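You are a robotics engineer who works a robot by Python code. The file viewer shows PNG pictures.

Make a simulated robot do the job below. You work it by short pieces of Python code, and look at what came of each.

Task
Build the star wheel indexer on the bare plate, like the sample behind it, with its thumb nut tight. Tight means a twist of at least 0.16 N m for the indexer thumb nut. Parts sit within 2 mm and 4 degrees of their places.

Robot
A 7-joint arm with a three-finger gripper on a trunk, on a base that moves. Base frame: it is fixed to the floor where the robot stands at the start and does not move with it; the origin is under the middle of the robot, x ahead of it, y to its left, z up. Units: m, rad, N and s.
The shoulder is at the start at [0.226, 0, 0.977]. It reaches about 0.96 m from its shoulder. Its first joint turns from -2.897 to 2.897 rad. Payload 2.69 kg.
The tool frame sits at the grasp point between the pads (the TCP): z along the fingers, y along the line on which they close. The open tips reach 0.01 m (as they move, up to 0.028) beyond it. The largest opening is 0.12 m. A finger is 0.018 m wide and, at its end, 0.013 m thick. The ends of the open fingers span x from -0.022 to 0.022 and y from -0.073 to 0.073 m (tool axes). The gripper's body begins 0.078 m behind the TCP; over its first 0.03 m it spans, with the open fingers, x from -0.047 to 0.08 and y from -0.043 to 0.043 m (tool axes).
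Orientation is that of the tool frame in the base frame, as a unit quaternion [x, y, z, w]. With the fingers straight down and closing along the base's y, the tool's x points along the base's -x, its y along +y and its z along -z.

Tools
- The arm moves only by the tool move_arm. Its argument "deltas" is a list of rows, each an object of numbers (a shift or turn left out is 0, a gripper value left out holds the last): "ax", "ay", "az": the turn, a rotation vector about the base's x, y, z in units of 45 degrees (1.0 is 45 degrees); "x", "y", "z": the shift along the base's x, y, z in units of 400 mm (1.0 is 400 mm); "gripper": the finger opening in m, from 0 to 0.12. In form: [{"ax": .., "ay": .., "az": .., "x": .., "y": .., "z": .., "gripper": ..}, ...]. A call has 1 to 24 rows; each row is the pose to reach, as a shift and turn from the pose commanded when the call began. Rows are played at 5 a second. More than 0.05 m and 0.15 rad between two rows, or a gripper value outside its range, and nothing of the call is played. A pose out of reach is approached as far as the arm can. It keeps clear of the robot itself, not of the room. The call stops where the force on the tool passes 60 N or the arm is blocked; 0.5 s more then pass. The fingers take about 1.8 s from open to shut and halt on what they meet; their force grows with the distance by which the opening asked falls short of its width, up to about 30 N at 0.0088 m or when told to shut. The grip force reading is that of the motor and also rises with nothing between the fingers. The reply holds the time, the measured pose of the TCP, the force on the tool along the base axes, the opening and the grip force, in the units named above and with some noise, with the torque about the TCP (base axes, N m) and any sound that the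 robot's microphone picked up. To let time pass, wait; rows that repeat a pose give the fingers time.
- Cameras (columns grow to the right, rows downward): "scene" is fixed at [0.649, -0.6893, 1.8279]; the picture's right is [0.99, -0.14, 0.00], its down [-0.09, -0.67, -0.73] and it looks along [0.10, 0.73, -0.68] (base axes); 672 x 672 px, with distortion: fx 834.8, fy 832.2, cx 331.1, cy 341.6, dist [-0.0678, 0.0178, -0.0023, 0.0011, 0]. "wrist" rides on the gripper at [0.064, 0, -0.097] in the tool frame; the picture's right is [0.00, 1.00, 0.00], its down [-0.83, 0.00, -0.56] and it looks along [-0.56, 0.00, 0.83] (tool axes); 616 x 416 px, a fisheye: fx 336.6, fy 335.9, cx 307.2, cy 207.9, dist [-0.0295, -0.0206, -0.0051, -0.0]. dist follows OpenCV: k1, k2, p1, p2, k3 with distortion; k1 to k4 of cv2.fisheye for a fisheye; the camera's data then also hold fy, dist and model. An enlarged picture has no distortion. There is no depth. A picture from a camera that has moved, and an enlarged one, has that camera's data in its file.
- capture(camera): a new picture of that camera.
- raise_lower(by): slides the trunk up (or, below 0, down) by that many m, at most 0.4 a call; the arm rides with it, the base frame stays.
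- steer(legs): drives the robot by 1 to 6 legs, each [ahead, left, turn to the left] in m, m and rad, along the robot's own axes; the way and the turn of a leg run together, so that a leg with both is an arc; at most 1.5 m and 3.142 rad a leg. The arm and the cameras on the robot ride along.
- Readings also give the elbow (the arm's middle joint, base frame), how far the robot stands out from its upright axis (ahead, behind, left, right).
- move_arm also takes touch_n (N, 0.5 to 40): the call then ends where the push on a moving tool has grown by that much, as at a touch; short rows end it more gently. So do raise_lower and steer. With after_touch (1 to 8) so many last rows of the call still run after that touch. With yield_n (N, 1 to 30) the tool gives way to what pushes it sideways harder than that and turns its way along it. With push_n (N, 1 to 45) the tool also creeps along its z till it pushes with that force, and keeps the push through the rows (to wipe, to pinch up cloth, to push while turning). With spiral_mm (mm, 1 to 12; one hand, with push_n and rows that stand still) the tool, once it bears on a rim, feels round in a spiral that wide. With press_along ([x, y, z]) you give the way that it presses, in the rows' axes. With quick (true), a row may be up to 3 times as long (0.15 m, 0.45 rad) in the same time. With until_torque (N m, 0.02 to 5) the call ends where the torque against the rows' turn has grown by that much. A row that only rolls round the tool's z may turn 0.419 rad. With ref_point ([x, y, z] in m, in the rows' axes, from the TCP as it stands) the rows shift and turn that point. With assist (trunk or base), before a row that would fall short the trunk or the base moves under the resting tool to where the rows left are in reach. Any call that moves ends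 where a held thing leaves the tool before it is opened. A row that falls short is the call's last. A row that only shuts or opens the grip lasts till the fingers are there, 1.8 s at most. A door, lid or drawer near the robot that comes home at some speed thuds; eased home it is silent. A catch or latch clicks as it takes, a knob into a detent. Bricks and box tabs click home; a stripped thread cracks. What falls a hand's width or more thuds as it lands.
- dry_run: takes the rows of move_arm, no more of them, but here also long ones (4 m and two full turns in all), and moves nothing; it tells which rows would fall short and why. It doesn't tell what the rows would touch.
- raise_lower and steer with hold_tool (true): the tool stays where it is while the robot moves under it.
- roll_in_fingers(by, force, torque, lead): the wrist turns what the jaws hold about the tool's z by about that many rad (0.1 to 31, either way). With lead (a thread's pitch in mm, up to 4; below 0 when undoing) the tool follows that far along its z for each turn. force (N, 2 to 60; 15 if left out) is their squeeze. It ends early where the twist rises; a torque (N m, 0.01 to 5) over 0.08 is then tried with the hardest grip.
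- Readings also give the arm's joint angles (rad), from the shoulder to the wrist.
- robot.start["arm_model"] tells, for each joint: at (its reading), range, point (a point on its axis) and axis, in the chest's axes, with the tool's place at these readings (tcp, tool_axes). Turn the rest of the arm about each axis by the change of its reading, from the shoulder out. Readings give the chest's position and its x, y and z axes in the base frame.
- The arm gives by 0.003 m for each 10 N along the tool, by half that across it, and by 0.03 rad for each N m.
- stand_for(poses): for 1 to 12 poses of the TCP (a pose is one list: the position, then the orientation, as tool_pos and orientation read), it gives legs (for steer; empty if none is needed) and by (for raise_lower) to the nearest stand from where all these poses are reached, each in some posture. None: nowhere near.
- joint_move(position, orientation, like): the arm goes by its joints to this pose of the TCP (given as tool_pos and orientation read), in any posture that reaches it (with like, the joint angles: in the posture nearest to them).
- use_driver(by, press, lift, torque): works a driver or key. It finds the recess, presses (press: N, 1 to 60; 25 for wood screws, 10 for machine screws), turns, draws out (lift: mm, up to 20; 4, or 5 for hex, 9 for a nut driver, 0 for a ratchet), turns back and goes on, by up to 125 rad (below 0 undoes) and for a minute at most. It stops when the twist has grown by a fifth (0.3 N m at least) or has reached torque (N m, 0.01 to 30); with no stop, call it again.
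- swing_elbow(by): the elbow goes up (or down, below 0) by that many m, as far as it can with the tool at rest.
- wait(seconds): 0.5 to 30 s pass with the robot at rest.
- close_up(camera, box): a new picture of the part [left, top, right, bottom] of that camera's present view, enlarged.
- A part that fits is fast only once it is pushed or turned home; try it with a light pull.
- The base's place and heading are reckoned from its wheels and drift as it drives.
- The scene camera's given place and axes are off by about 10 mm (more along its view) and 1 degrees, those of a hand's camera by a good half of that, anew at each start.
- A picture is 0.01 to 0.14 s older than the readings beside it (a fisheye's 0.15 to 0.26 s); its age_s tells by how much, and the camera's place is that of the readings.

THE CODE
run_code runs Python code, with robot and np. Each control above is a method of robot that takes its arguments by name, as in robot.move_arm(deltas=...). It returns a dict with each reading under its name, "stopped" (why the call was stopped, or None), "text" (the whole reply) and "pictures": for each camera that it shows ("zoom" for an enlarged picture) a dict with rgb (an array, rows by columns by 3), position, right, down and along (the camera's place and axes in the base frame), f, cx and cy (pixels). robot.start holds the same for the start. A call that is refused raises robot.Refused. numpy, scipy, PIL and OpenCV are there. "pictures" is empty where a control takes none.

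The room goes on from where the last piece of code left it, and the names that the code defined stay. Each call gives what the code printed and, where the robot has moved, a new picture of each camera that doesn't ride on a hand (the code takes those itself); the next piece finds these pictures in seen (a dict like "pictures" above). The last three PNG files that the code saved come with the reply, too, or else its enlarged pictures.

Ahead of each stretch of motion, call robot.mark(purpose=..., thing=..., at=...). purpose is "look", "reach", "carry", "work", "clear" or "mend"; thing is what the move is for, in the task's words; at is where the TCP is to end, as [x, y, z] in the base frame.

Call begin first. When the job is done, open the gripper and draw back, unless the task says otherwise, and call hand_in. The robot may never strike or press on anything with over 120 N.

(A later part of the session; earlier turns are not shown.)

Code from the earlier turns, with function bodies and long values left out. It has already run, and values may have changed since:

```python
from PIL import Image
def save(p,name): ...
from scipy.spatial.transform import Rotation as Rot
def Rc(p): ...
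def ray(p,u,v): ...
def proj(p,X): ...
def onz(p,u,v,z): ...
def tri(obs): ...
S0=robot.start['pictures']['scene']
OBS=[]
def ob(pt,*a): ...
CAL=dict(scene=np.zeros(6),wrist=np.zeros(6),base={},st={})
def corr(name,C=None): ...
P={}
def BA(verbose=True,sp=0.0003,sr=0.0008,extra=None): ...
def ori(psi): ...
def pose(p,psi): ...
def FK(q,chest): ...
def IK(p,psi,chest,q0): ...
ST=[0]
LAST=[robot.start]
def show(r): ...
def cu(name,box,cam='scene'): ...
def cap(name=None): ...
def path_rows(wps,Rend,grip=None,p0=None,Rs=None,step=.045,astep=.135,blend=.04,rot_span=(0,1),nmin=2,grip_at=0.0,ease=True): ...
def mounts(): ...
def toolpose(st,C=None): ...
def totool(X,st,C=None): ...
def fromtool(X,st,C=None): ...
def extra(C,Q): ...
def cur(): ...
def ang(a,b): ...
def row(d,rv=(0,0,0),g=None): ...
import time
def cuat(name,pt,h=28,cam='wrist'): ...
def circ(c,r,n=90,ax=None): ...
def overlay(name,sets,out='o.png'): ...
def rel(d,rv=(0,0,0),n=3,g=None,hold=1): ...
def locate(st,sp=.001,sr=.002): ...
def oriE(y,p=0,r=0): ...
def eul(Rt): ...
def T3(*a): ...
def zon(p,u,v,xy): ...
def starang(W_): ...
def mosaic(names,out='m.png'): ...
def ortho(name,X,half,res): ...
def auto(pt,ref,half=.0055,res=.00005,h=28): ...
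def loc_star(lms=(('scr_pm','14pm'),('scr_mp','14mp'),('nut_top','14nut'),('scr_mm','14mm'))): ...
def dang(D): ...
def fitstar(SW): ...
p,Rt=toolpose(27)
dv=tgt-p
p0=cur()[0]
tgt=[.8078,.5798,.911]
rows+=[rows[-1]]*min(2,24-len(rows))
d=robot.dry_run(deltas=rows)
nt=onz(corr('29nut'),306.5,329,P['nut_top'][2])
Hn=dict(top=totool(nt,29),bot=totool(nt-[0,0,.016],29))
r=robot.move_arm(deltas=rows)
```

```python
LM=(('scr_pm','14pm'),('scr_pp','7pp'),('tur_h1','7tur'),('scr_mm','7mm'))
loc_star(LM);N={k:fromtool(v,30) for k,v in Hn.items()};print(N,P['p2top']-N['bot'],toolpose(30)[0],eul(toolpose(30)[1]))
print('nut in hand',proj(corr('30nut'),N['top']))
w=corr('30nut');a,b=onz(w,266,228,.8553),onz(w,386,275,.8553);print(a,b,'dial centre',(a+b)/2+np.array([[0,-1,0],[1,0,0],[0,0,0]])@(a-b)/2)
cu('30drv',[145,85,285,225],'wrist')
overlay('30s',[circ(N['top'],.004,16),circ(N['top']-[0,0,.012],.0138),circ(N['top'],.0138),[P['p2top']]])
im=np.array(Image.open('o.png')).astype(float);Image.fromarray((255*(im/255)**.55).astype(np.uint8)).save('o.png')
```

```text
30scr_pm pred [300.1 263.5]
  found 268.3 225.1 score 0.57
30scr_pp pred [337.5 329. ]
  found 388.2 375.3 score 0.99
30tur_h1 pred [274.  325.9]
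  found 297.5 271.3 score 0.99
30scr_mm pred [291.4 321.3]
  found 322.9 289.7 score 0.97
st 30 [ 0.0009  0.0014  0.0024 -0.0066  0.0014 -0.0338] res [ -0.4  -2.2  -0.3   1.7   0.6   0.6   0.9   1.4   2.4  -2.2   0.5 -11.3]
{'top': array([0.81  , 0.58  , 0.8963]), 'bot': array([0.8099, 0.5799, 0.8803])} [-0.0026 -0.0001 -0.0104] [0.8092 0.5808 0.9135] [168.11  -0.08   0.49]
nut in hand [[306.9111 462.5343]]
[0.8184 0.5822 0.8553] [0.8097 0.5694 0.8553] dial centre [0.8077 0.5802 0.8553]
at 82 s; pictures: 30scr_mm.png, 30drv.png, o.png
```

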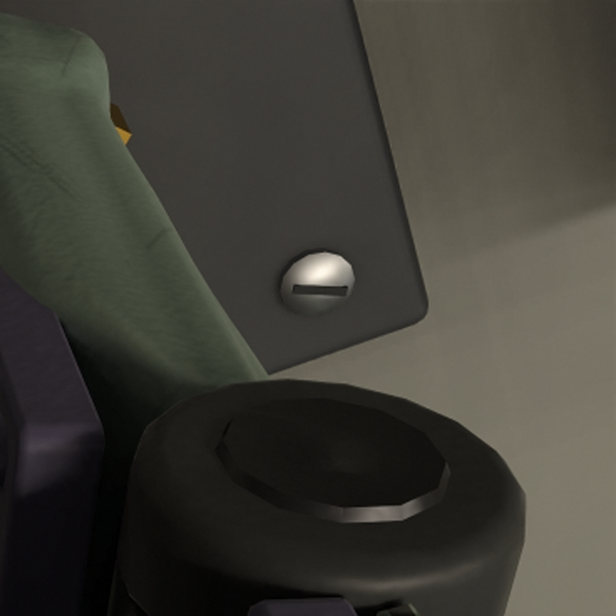

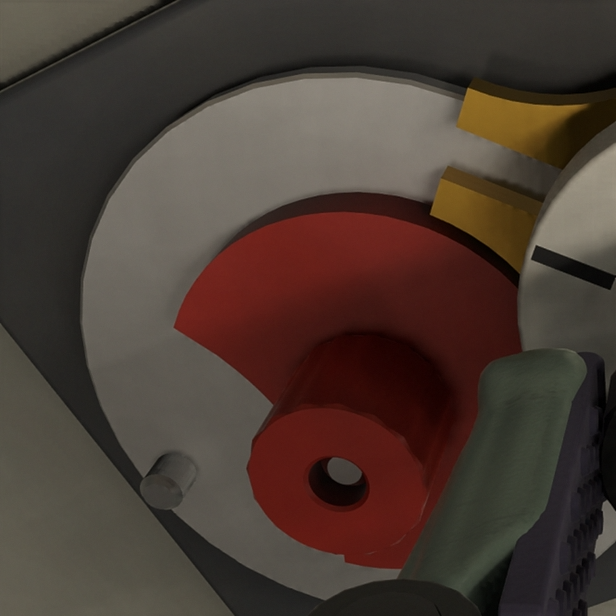

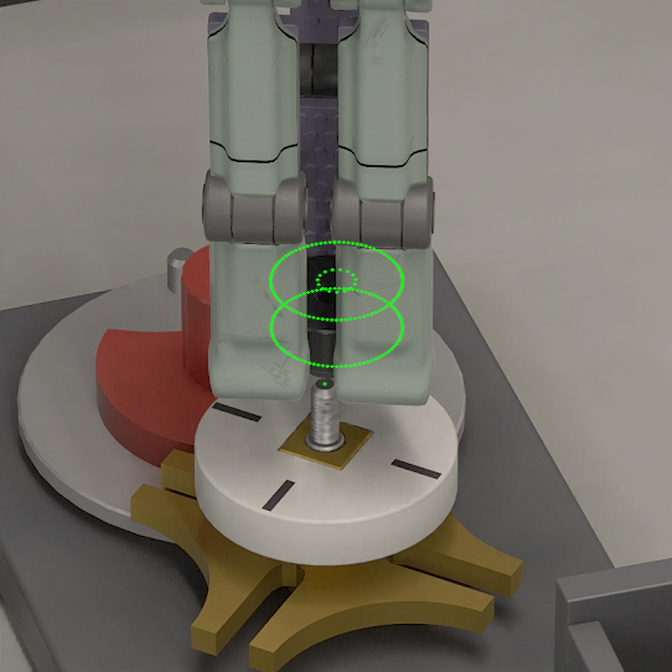

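```python
OBS[:]=[o for o in OBS if not o[1].startswith('30')]
robot.mark(purpose='carry',thing='indexer thumb nut',at=[.8072,.5798,.9055])
r=robot.move_arm(deltas=rel([-.0003,.0008,-.0055],n=1,hold=2));show(r);time.sleep(.5);cap()
loc_star(LM);N={k:fromtool(v,ST[0]) for k,v in Hn.items()};print(N,P['p2top']-N['bot'],toolpose(ST[0])[0],eul(toolpose(ST[0])[1]))
cu('31nut',[245,85,385,225],'wrist');cu('31s',[285,240,340,295])
def bright(f):
    im=np.array(Image.open(f)).astype(float);Image.fromarray((255*(im/255)**.55).astype(np.uint8)).save(f)
overlay('31s',[circ(N['top'],.004,16),circ(N['top']-[0,0,.012],.0138,40),circ(N['top'],.0138,40),[P['p2top']]]);bright('o.png')
print('nut in hand',proj(corr('31nut'),N['top']))
```

```text
ST 31 stopped None | yaw,pitch,roll [169.9   -0.24  -0.09]
clock: 83.1
tool_pos: [0.808, 0.5804, 0.9048]
orientation: [0.996, -0.088, -0.002, -0.001]
force: [-0.2, -0.8, 0.6]
mean force: [0.17, -0.05, -0.48]
moment: [0.0, 0.01, 0.0]
gripper_width: 0.0276
grip_force: 24.9
joint angles: [-1.754, 1.92, 1.408, 1.82, 1.194, 1.635, 0.066]
elbow: [0.4463, 0.5875, 1.1054]
joints allow a turn about the tool's z of: [2.967, -0.349]
trunk travel left (down, up): [-0.553, 0.06]
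robot x, y, heading: [0.2462, 0.2487, -0.0]
stands out: [0.646, 0.306, 0.414, 0.306]
chest position: [0.3745, 0.2502, 0.9773]
chest axes: [[1.0, -0.0038, -0.0001], [0.0038, 1.0, 0.0], [0.0001, 0.0, 1.0]]
31scr_pm pred [300.1 248.9]
  found 299.5 224.8 score 0.56
31scr_pp pred [341.3 332.7]
  found 351.0 332.1 score 0.99
31tur_h1 pred [272.1 326.1]
  found 283.4 332.8 score 1.0
31scr_mm pred [286.  317.2]
  found 297.9 321.9 score 0.96
st 31 [ 0.0003  0.0009 -0.0003  0.001  -0.0005  0.0021] res [ 0.2  0.2  0.5 -0.3 -0.8  0.1  0.3  0.9 -0.3  0.3 -0.2  0.7]
{'top': array([0.8079, 0.5803, 0.888 ]), 'bot': array([0.8078, 0.5804, 0.872 ])} [-0.0005 -0.0006 -0.0022] [0.8071 0.5809 0.9053] [170.05  -0.11  -0.04]
nut in hand [[305.3874 463.3167]]
at 83 s; pictures: scene, 31nut.png, 31s.png, o.png
```

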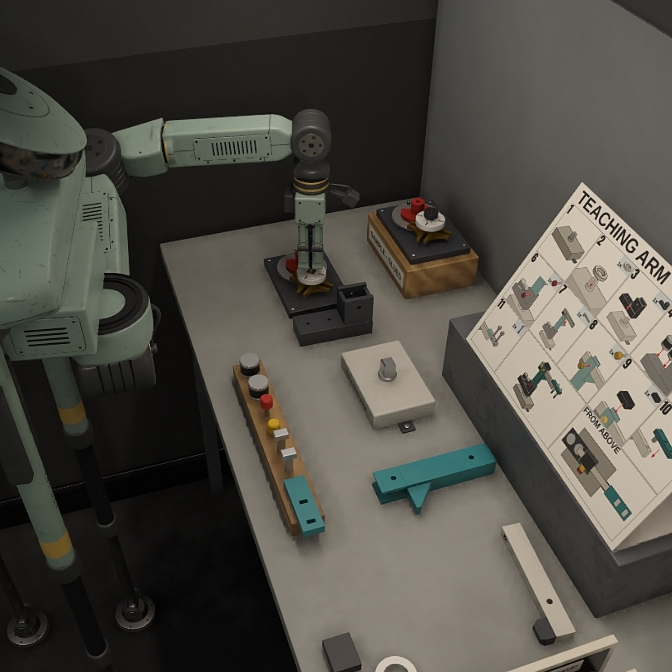

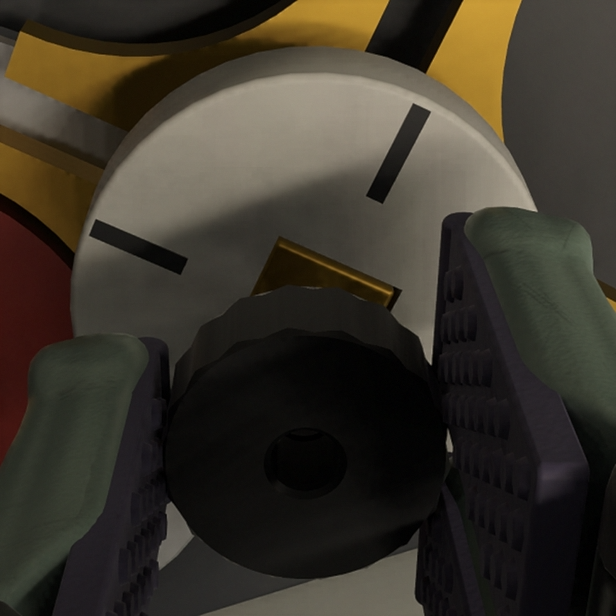

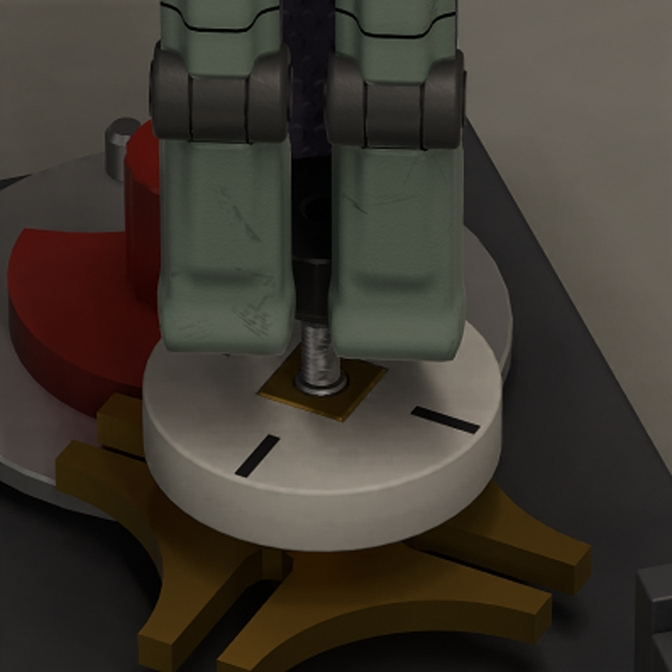

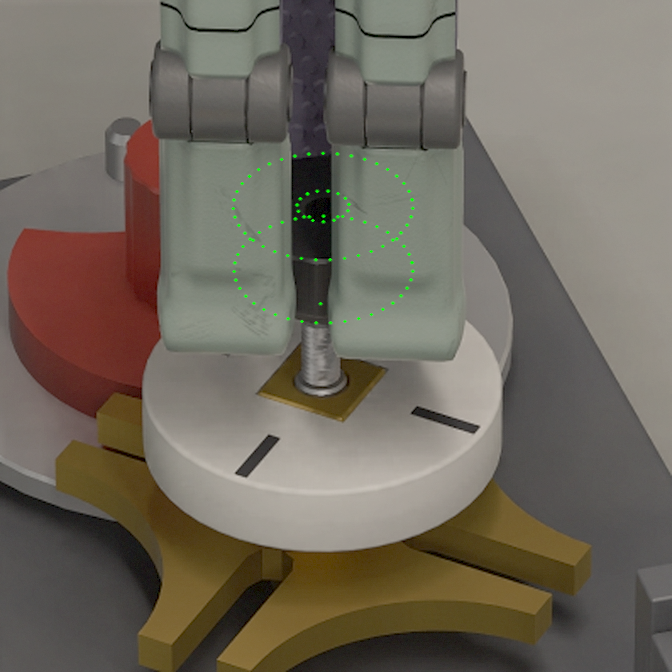

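```python
robot.mark(purpose='carry',thing='indexer thumb nut',at=[.8068,.5803,.901])
rows=[row([-.0002,-.0005,-z]) for z in (.0008,.0018,.0028,.0038,.0048,.0058,.007,.0085,.010)]
r=robot.move_arm(deltas=rows,touch_n=5);show(r);time.sleep(.5);cap()
LM=(('scr_pp','31scr_pp'),('tur_h1','31tur_h1'),('scr_mm','31scr_mm'))
loc_star(LM);N={k:fromtool(v,ST[0]) for k,v in Hn.items()};print(N,P['p2top']-N['bot'],toolpose(ST[0])[0],eul(toolpose(ST[0])[1]))
cu('32nut',[245,85,385,225],'wrist');cu('32s',[285,240,340,295]);bright('32s.png');bright('32nut.png')
```

```text
ST 32 stopped None | yaw,pitch,roll [169.9   -0.24  -0.09]
clock: 85.3
tool_pos: [0.8069, 0.5796, 0.8956]
orientation: [0.996, -0.088, -0.002, -0.001]
force: [-1.1, -0.4, -0.2]
moment: [-0.03, 0.02, 0.02]
gripper_width: 0.0276
grip_force: 24.8
joint angles: [-1.756, 1.909, 1.422, 1.833, 1.206, 1.623, 0.059]
elbow: [0.4473, 0.5887, 1.1032]
joints allow a turn about the tool's z of: [2.967, -0.349]
trunk travel left (down, up): [-0.553, 0.06]
robot x, y, heading: [0.2462, 0.2487, -0.0]
stands out: [0.646, 0.306, 0.415, 0.306]
chest position: [0.3745, 0.2501, 0.9773]
chest axes: [[1.0, -0.0038, 0.0001], [0.0038, 1.0, 0.0], [-0.0001, 0.0, 1.0]]
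32scr_pp pred [346.7 332.2]
  found 344.9 317.7 score 1.0
32tur_h1 pred [276.9 328.3]
  found 290.5 321.7 score 1.0
32scr_mm pred [291.  316.2]
  found 302.9 309.7 score 0.95
st 32 [-0.0009  0.001  -0.0005 -0.      0.0007  0.0026] res [ 0.3  0.3  0.7  0.  -1.2 -0.2 -0.9  1.  -0.5 -0.   0.2  0.9]
{'top': array([0.8078, 0.5794, 0.879 ]), 'bot': array([0.8077, 0.5795, 0.863 ])} [-0.0003  0.0003  0.0069] [0.807  0.58   0.8962] [169.98  -0.21  -0.06]
at 85 s; pictures: scene, 32scr_mm.png, 32s.png, 32nut.png
```

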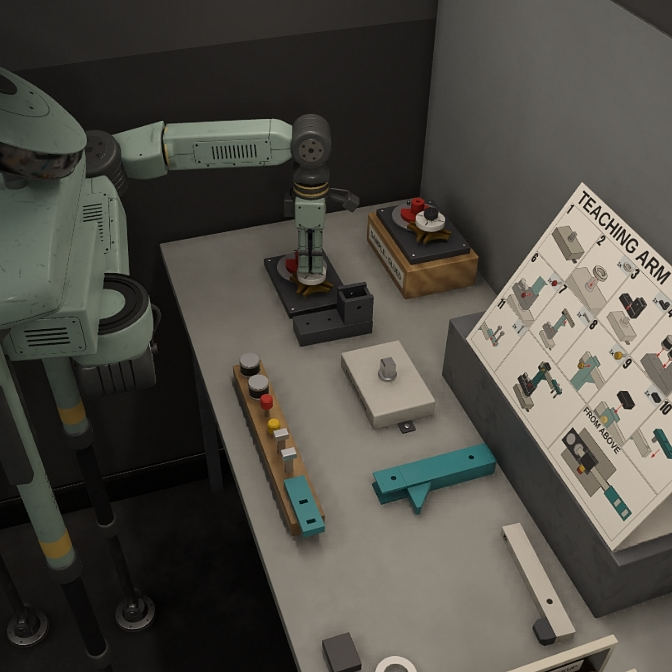

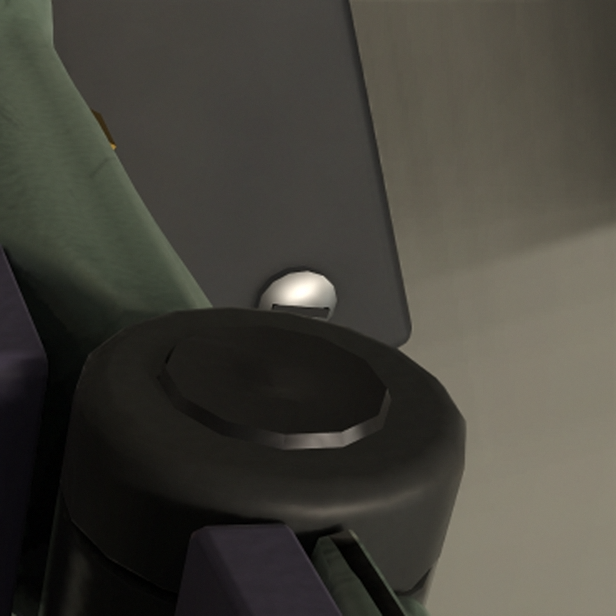

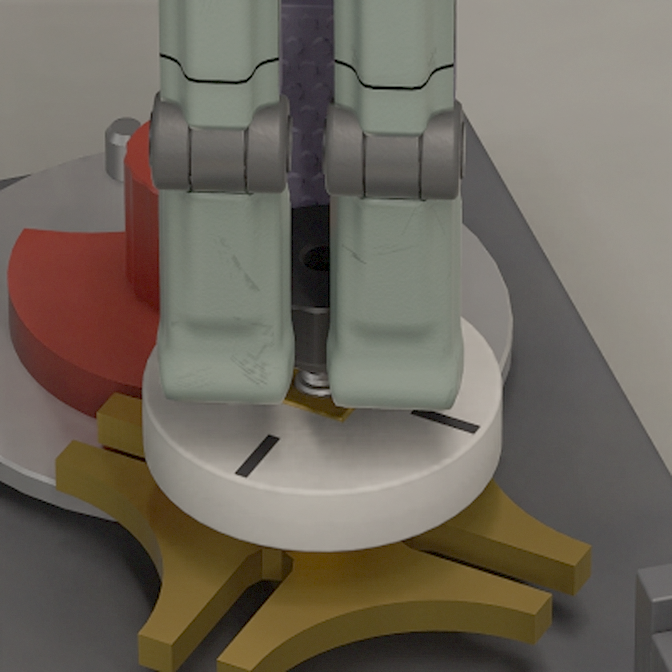

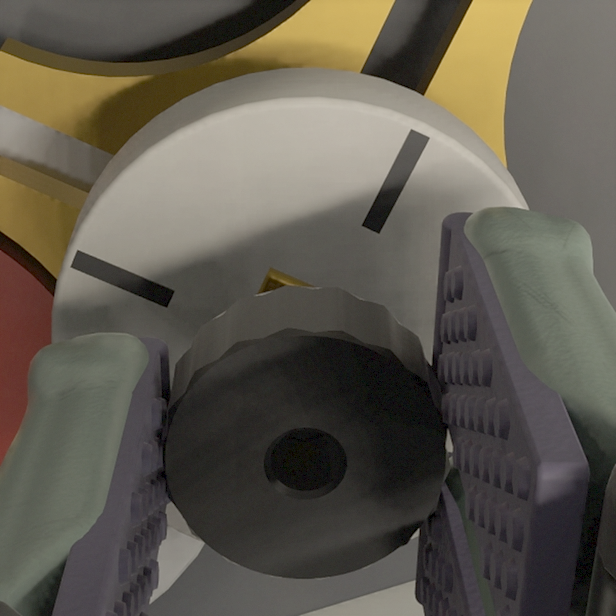

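```python
robot.mark(purpose='carry',thing='indexer thumb nut',at=[.807,.58,.892])
rows=[row([0,0,-z]) for z in np.arange(1,10)*.001]
r=robot.move_arm(deltas=rows,touch_n=4);show(r);time.sleep(.5);cap()
LM=(('scr_pp','31scr_pp'),('tur_h1','31tur_h1'),('tur_c1','7tur'))
loc_star(LM);N={k:fromtool(v,ST[0]) for k,v in Hn.items()};print(N,P['p2top']-N['bot'],toolpose(ST[0])[0],eul(toolpose(ST[0])[1]))
cu('33nut',[245,85,385,225],'wrist');cu('33s',[285,240,340,295]);bright('33s.png');bright('33nut.png')
```

```text
ST 33 stopped stopped in row 6: the force on the tool changed by as much as was asked; the commanded pose now lies on the row's line, as far along as the tool got | yaw,pitch,roll [169.9   -0.24  -0.09]
clock: 86.9
tool_pos: [0.8061, 0.5794, 0.8931]
orientation: [0.996, -0.088, -0.002, -0.001]
force: [-0.5, 0.1, 0.2]
moment: [0.04, 0.03, 0.02]
gripper_width: 0.0276
grip_force: 25.1
joint angles: [-1.758, 1.906, 1.426, 1.838, 1.211, 1.618, 0.059]
elbow: [0.4448, 0.5891, 1.1004]
joints allow a turn about the tool's z of: [2.967, -0.524]
trunk travel left (down, up): [-0.554, 0.06]
robot x, y, heading: [0.2462, 0.2487, -0.0]
stands out: [0.645, 0.306, 0.415, 0.306]
chest position: [0.3745, 0.2501, 0.9772]
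chest axes: [[1.0, -0.0039, 0.0], [0.0039, 1.0, 0.0], [0.0, 0.0, 1.0]]
stopped in row 6: the force on the tool changed by as much as was asked; the commanded pose now lies on the row's line, as far along as the tool got
33scr_pp pred [346.  333.4]
  found 363.6 321.7 score 1.0
33tur_h1 pred [276.7 327.5]
  found 309.5 326.0 score 1.0
33tur_c1 pred [286.  311.7]
  found 333.4 308.0 score 0.92
st 33 [-0.0008  0.003  -0.0008 -0.0006 -0.0017  0.0024] res [ 0.6  0.6  4.4 -1.5 -5.   1.  -0.8  3.  -0.8 -0.2 -0.6  0.8]
{'top': array([0.8071, 0.5803, 0.8755]), 'bot': array([0.8071, 0.5803, 0.8595])} [ 0.0003 -0.0005  0.0104] [0.8063 0.5809 0.8928] [169.97   0.03   0.01]
at 87 s; pictures: scene, 33tur_c1.png, 33s.png, 33nut.png
```

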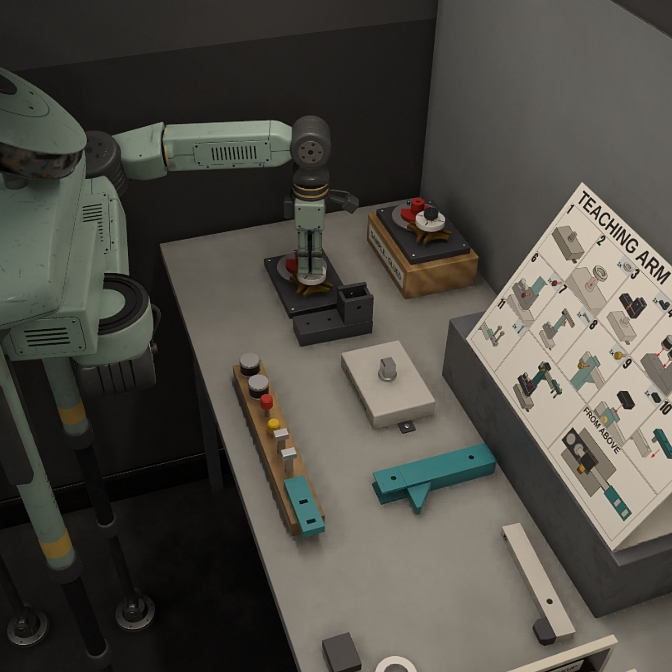

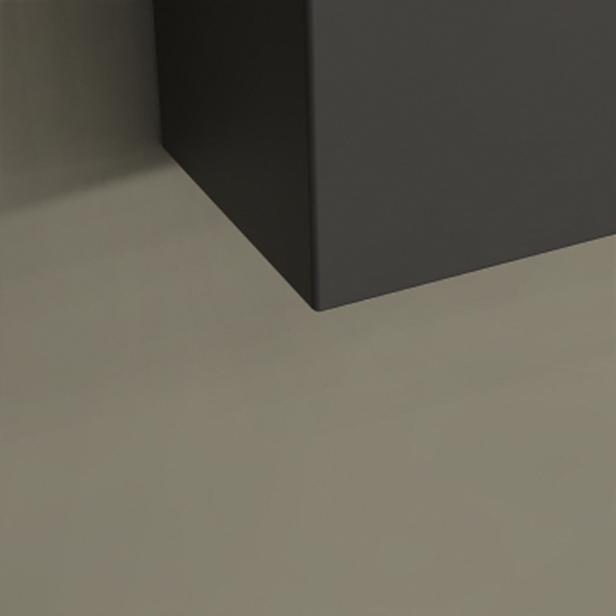

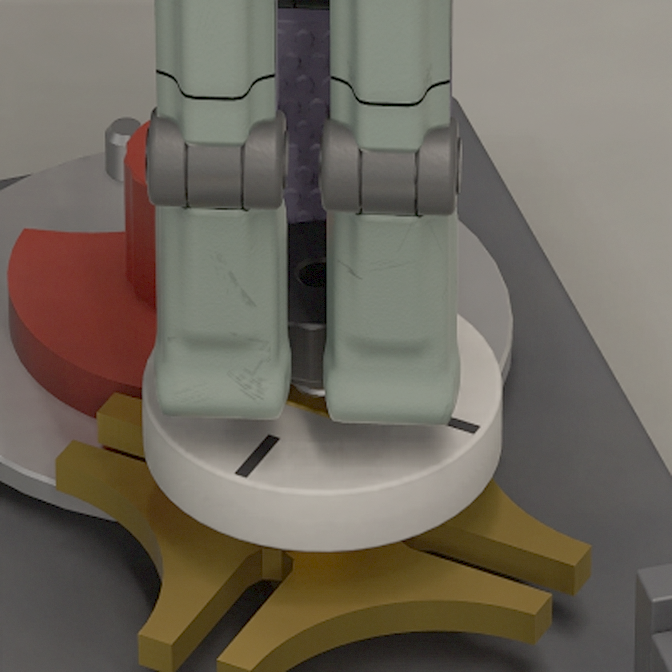

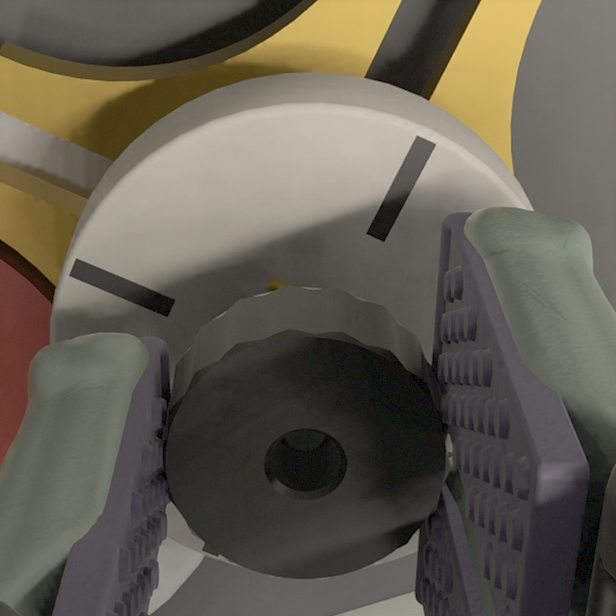

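```python
OBS[:]=[o for o in OBS if o[1]!='33tur_c1']
robot.mark(purpose='work',thing='indexer thumb nut',at=[.8073,.5798,.889])
zt=Rot.from_quat(LAST[0]['orientation']).apply([0,0,1])
rows=[row([.0007,-.0004,0],zt*.12)]+[row([.0007,-.0004,0],zt*a) for a in (.4,.75,1.1,1.45,1.8,2.15,2.45,2.6,2.6)]
try:
    r=robot.move_arm(deltas=rows,push_n=4,until_torque=.15)
except robot.Refused as e:
    print('refused',e);r=None
if r:
    show(r);time.sleep(.5);cap();cu('34nut',[245,85,385,225],'wrist');cu('34s',[285,240,340,295]);bright('34s.png');bright('34nut.png')
```

```text
ST 34 stopped None | yaw,pitch,roll [20.85  0.32  0.17]
clock: 89.1
tool_pos: [0.8087, 0.5793, 0.8926]
orientation: [-0.181, 0.984, 0.001, -0.003]
force: [3.5, -2.4, 5.1]
moment: [-0.04, -0.09, 0.02]
gripper_width: 0.0276
grip_force: 25.2
joint angles: [-1.696, 1.679, 1.262, 1.831, 1.381, 1.843, 2.597]
elbow: [0.4646, 0.6064, 1.0281]
joints allow a turn about the tool's z of: [0.349, -3.142]
trunk travel left (down, up): [-0.554, 0.06]
robot x, y, heading: [0.2462, 0.2487, -0.0]
stands out: [0.61, 0.306, 0.421, 0.306]
chest position: [0.3744, 0.2498, 0.9774]
chest axes: [[1.0, -0.0039, 0.0002], [0.0039, 1.0, 0.0004], [-0.0002, -0.0004, 1.0]]
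at 89 s; pictures: scene, W34.png, 34s.png, 34nut.png
```

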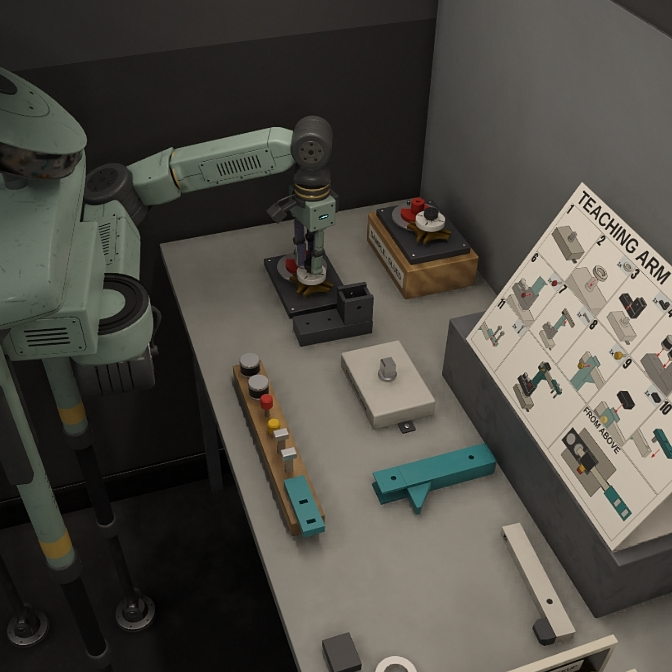

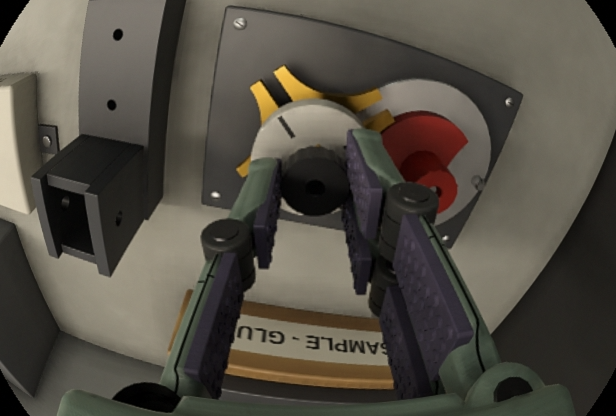

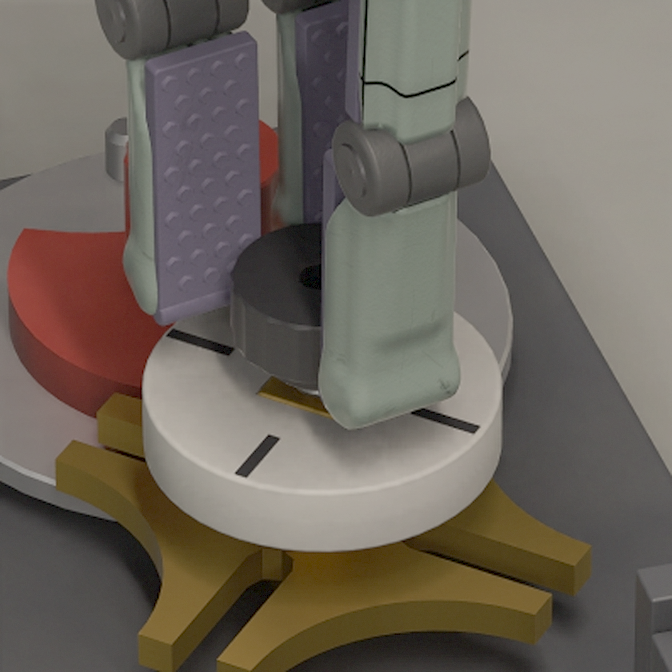

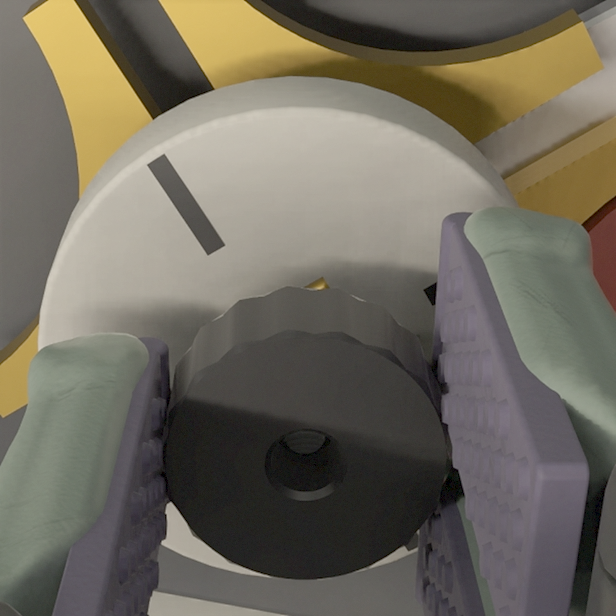

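```python
robot.mark(purpose='work',thing='indexer thumb nut',at=[.8075,.5798,.889])
r=robot.roll_in_fingers(by=31,force=15,torque=.22,lead=1.0);show(r);time.sleep(.5);cap();cu('35nut',[245,85,385,225],'wrist');cu('35s',[285,240,340,295]);bright('35s.png');bright('35nut.png')
```

```text
ST 35 stopped None | yaw,pitch,roll [19.92  0.13  0.6 ]
clock: 146.7
tool_pos: [0.8095, 0.5778, 0.8884]
orientation: [-0.173, 0.985, 0.005, -0.002]
force: [-0.4, 0.0, -0.9]
mean force: [-0.29, -0.08, -0.08]
moment: [-0.02, -0.02, 0.01]
gripper_width: 0.0406
grip_force: 0.0
joint angles: [-1.703, 1.688, 1.281, 1.845, 1.382, 1.824, 2.608]
elbow: [0.4591, 0.6059, 1.0274]
trunk travel left (down, up): [-0.555, 0.059]
robot x, y, heading: [0.2462, 0.2487, -0.0]
stands out: [0.61, 0.306, 0.421, 0.306]
chest position: [0.374, 0.2494, 0.9786]
chest axes: [[1.0, -0.0038, 0.0], [0.0038, 1.0, 0.0], [0.0, 0.0, 1.0]]
fingers rolled: 17.802
strokes: 12
at 147 s; pictures: scene, W35.png, 35s.png, 35nut.png
```

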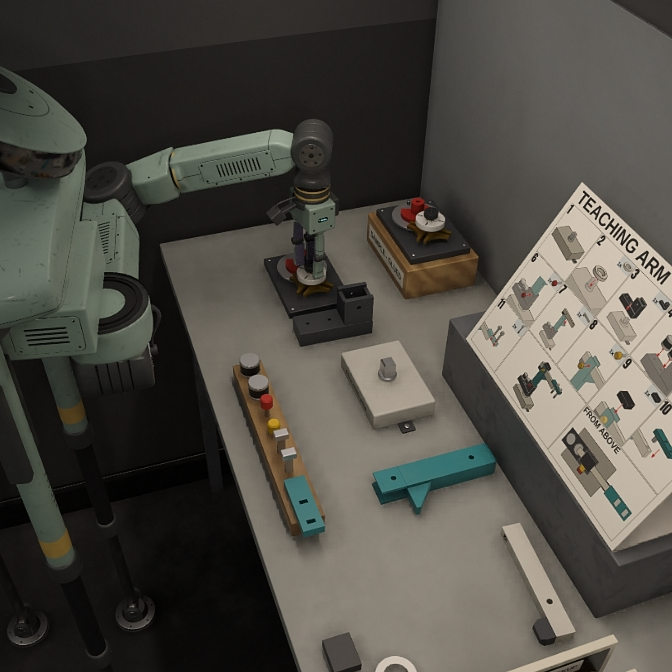

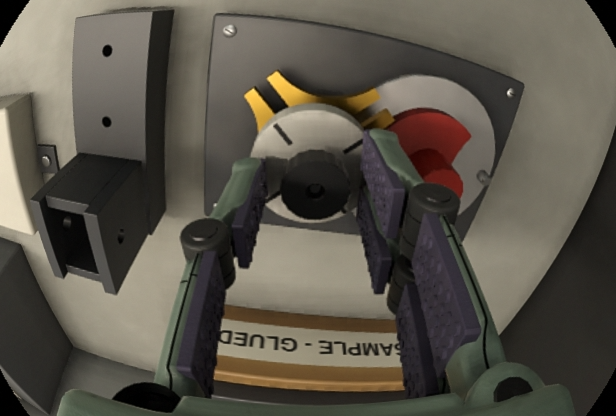

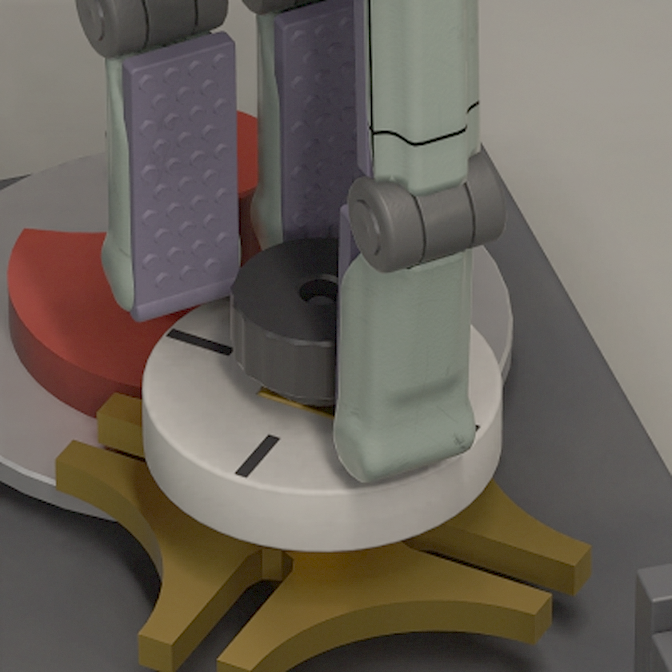

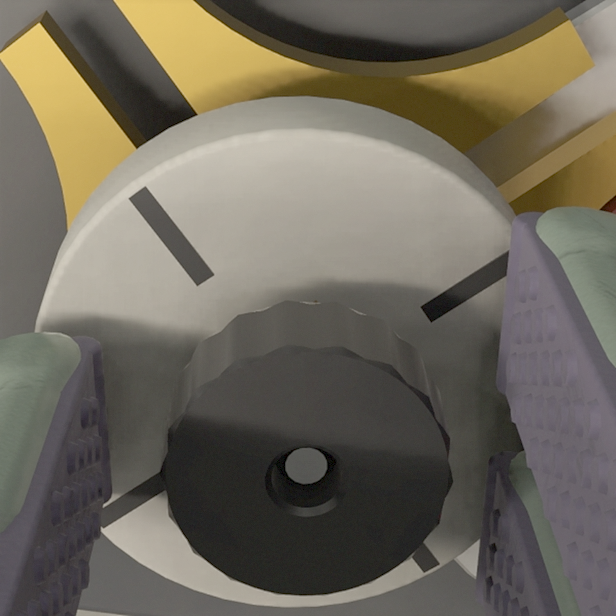

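```python
print({k:v for k,v in r.items() if k not in ('text','pictures')})
print('nut top',zon(corr('35s'),323,290,P['p2top']),'sample equiv',P['s_nut'][2]-P['ss_mm'][2]+P['scr_mm'][2])
robot.mark(purpose='work',thing='indexer thumb nut',at=[.8075,.5798,.888])
r=robot.roll_in_fingers(by=12,force=15,torque=.22,lead=1.0);show(r);time.sleep(.5);cap();cu('36nut',[245,85,385,225],'wrist');cu('36s',[285,240,340,295]);bright('36s.png');bright('36nut.png')
```

```text
{'stopped': None, 'clock': 146.7, 'tool_pos': [0.8095, 0.5778, 0.8884], 'orientation': [-0.173, 0.985, 0.005, -0.002], 'force': [-0.4, 0.0, -0.9], 'mean force': [-0.29, -0.08, -0.08], 'moment': [-0.02, -0.02, 0.01], 'gripper_width': 0.0406, 'grip_force': 0.0, 'joint angles': [-1.703, 1.688, 1.281, 1.845, 1.382, 1.824, 2.608], 'elbow': [0.4591, 0.6059, 1.0274], 'trunk travel left (down, up)': [-0.555, 0.059], 'robot x, y, heading': [0.2462, 0.2487, -0.0], 'stands out': [0.61, 0.306, 0.421, 0.306], 'chest position': [0.374, 0.2494, 0.9786], 'chest axes': [[1.0, -0.0038, 0.0], [0.0038, 1.0, 0.0], [0.0, 0.0, 1.0]], 'fingers rolled': 17.802, 'strokes': 12}
nut top [0.8078 0.5797 0.8724] sample equiv 0.871791109912034
ST 36 stopped the twist at the wrist rose to the torque asked for | yaw,pitch,roll [120.25  -1.21   0.43]
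clock: 169.5
tool_pos: [0.8074, 0.5794, 0.8875]
orientation: [0.867, -0.498, -0.011, -0.002]
force: [-0.2, -1.5, 0.0]
mean force: [-0.27, 0.28, -0.22]
moment: [0.0, -0.02, 0.01]
gripper_width: 0.0405
grip_force: 0.0
joint angles: [-1.726, 1.799, 1.367, 1.843, 1.306, 1.719, 0.881]
elbow: [0.4568, 0.5994, 1.0659]
trunk travel left (down, up): [-0.555, 0.059]
robot x, y, heading: [0.2462, 0.2487, -0.0]
stands out: [0.616, 0.306, 0.418, 0.306]
chest position: [0.374, 0.2493, 0.9786]
chest axes: [[1.0, -0.0038, 0.0], [0.0038, 1.0, 0.0], [0.0, 0.0, 1.0]]
fingers rolled: 4.433
strokes: 5
stopped: the twist at the wrist rose to the torque asked for
at 170 s; pictures: scene, W36.png, 36s.png, 36nut.png
```

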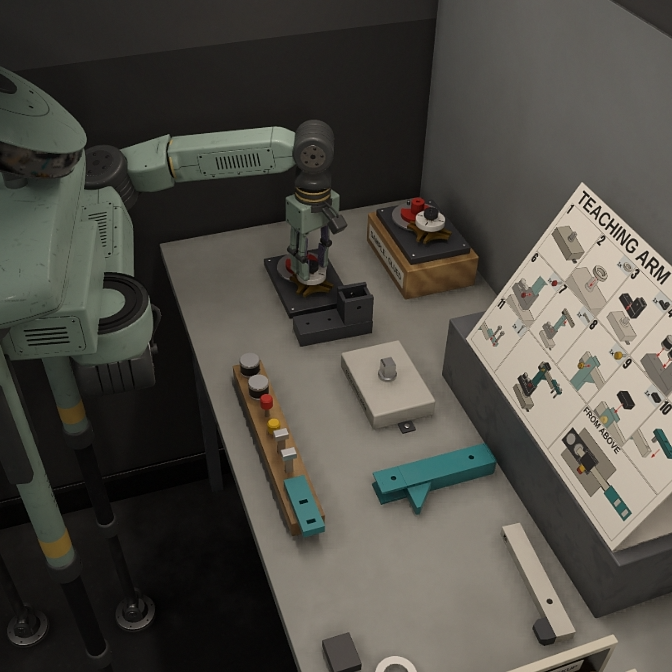

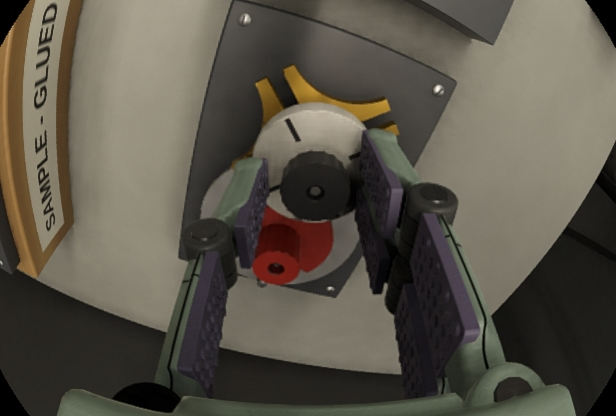

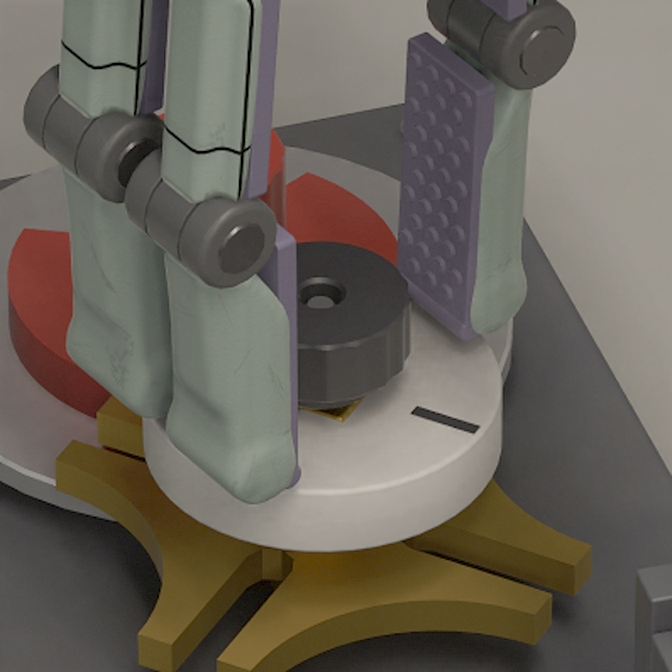

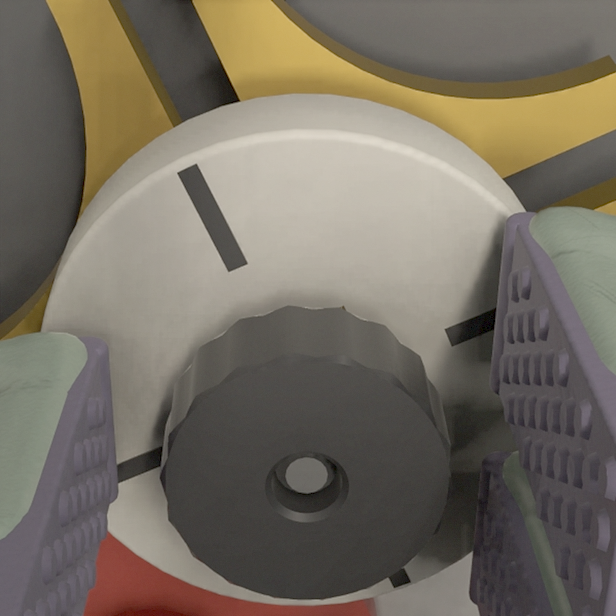

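```python
p0=cur()[0];tgt=[.785,.53,.985]
rows=path_rows([p0+[0,0,.06],tgt],None,blend=.025,step=.035);rows+=[rows[-1]]
d=robot.dry_run(deltas=rows);print(d['text'])
if 'every row is in reach' in d['text']:
    robot.mark(purpose='clear',thing='indexer thumb nut',at=tgt)
    r=robot.move_arm(deltas=rows);show(r);time.sleep(.5);cap()
    cuat('37top',(P['p1base']+P['p2base'])/2+[0,0,.015],85);cu('37s',[268,230,348,310]);cu('37samp',[385,182,465,262]);
```

```text
every row is in reach
ST 37 stopped None | yaw,pitch,roll [120.25  -1.32   0.23]
clock: 170.9
tool_pos: [0.7851, 0.5282, 0.9855]
orientation: [0.867, -0.498, -0.011, -0.004]
force: [1.0, 0.5, 0.4]
moment: [0.01, -0.01, -0.02]
gripper_width: 0.0405
grip_force: 0.1
joint angles: [-1.754, 1.932, 1.169, 1.874, 1.107, 1.836, 0.789]
elbow: [0.4475, 0.5821, 1.1197]
joints allow a turn about the tool's z of: [2.269, 0.0]
trunk travel left (down, up): [-0.555, 0.059]
robot x, y, heading: [0.2462, 0.2487, -0.0]
stands out: [0.592, 0.306, 0.403, 0.306]
chest position: [0.374, 0.2493, 0.9786]
chest axes: [[1.0, -0.0038, 0.0001], [0.0038, 1.0, 0.0], [-0.0001, 0.0, 1.0]]
37top pred [335.3 326.9]
at 171 s; pictures: scene, 37top.png, 37s.png, 37samp.png
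```

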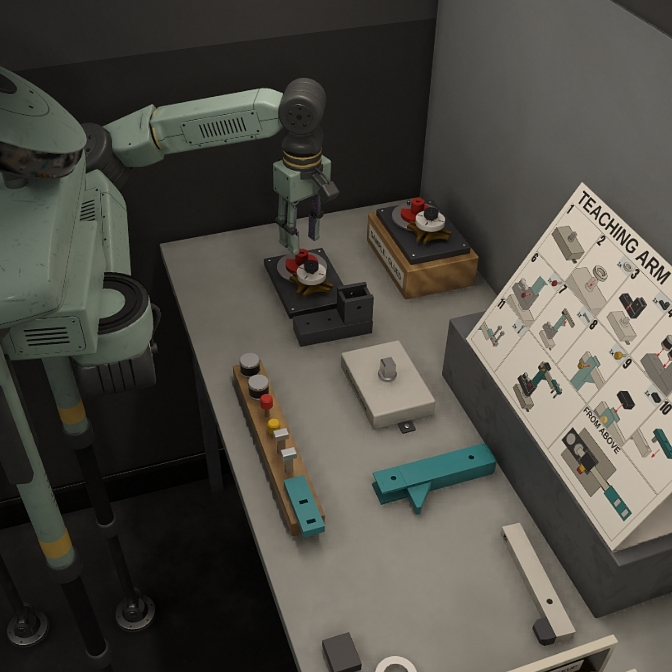

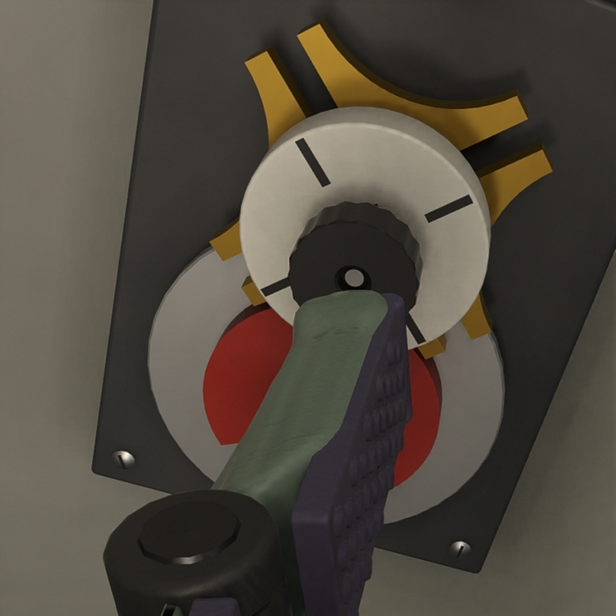

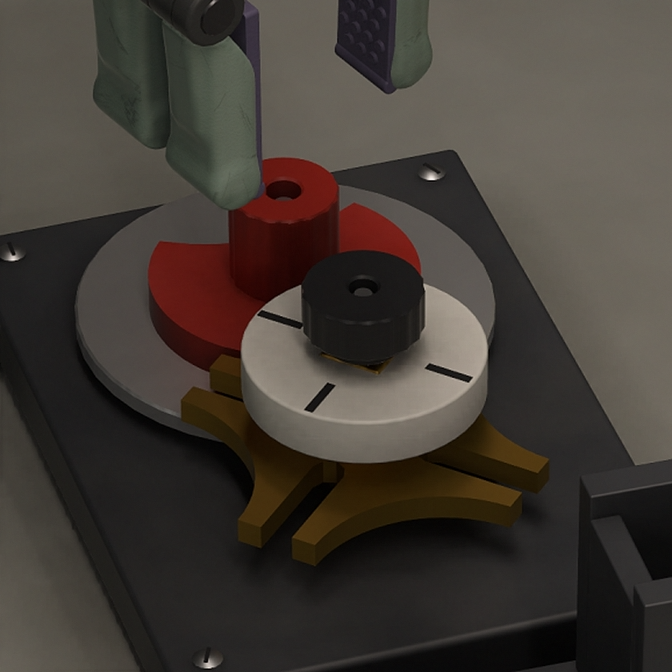

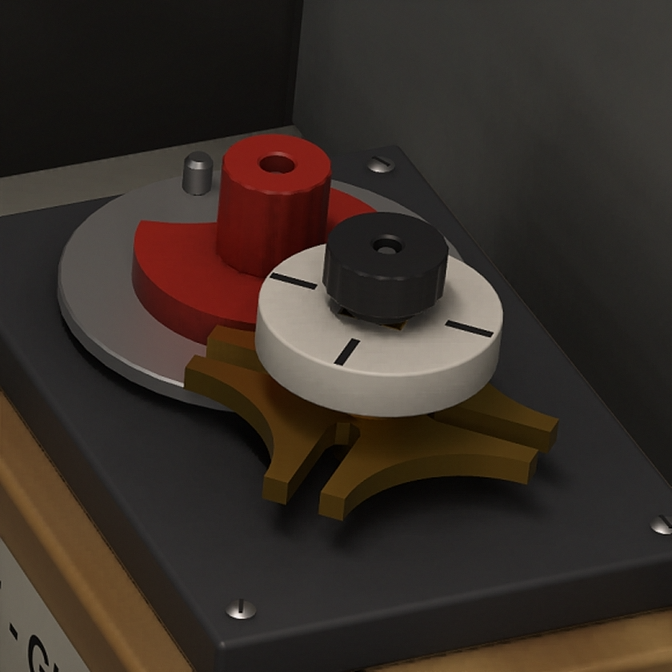

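```python
a,b=corr('37s'),corr('37samp');off=P['ss_mm']-P['scr_mm'];print(off,P['ss_pm']-P['scr_pm'])
pairs=dict(nut=((363.5,285),(388,244),.8718),knob=((284,188),(277,163),.8571),corner=((159,241),(139,220),.8331),dial_o1=((259,313),(272,276),.8552),dial_o2=((471,379),(493,333),.8552),tip1=((238,521),(264,476),.8311),tip2=((548,461),(558,421),.8311),tip3=((181,399),(184,367),.8311),screw=((431,169),(381,161),.8169))
A_={k:onz(a,*v[0],v[2]) for k,v in pairs.items()};B_={k:onz(b,*v[1],v[2]+off[2])-off for k,v in pairs.items()}
for k in pairs:print(k,((A_[k]-B_[k])*1000).round(1))
for n,(i,j) in dict(driver=('corner','knob'),dial=('dial_o2','dial_o1'),star=('tip2','tip3')).items():print(n,ang(A_[i],A_[j])[0].round(1),ang(B_[i],B_[j])[0].round(1))
print('driver by both corners',ang(onz(a,159,241,.8331),onz(a,354,203,.8331))[0]+270,'nut z',zon(a,363.5,285,P['p2top'])[2])
now=robot.capture(camera='scene')['pictures']['scene']['rgb'];Image.fromarray(np.hstack([S0['rgb'],now])).save('m.png')
Image.fromarray(np.clip(np.abs(now.astype(int)-S0['rgb'])*3,0,255).astype(np.uint8)).save('o.png')
```

```text
[0.2358 0.0457 0.0705] [0.2356 0.046  0.0706]
nut [0.3 0.7 0. ]
knob [0.5 1.1 0. ]
corner [0.3 0.3 0. ]
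dial_o1 [0.3 0.2 0. ]
dial_o2 [-0.1 -1.2  0. ]
tip1 [-0.2 -0.1  0. ]
tip2 [ 0.3 -0.4  0. ]
tip3 [0.8 0.9 0. ]
screw [0.2 0.3 0. ]
driver 151.3 149.9
dial -34.2 -32.8
star -22.5 -21.6
driver by both corners 101.19809754607078 nut z 0.8720039610459978
at 171 s; pictures: m.png, o.png
```

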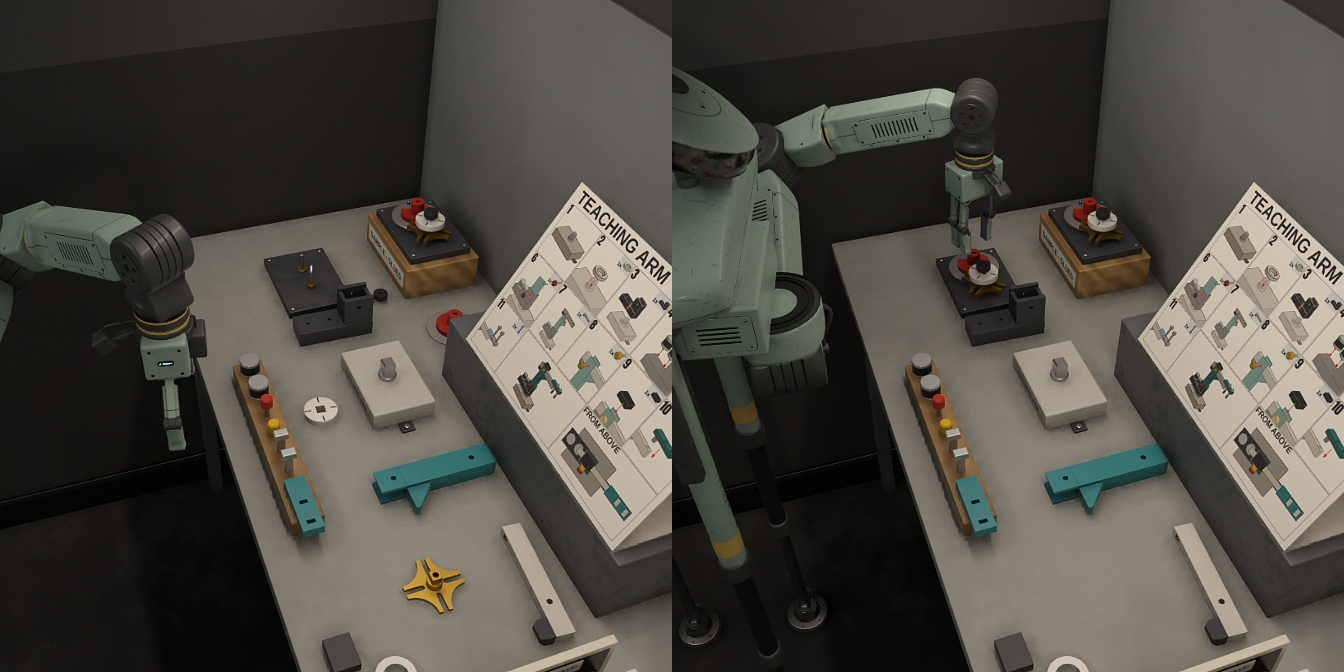

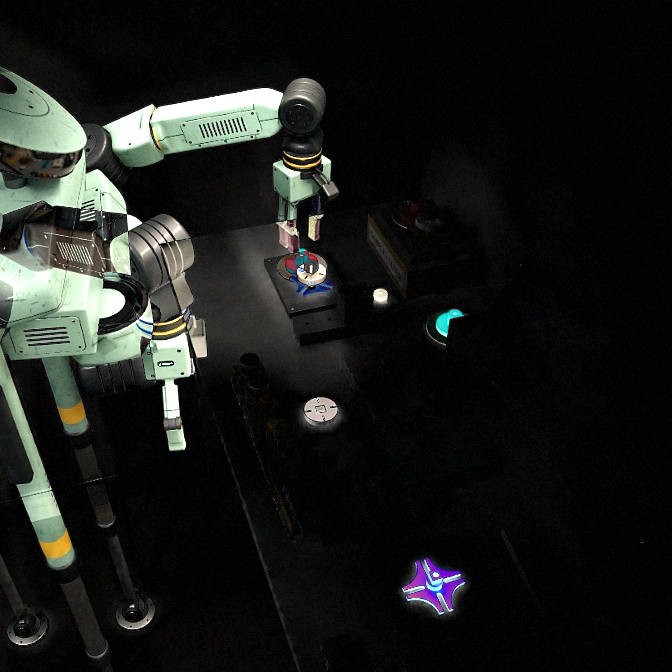

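Request:
hand_in()

```text
Handed in.
```

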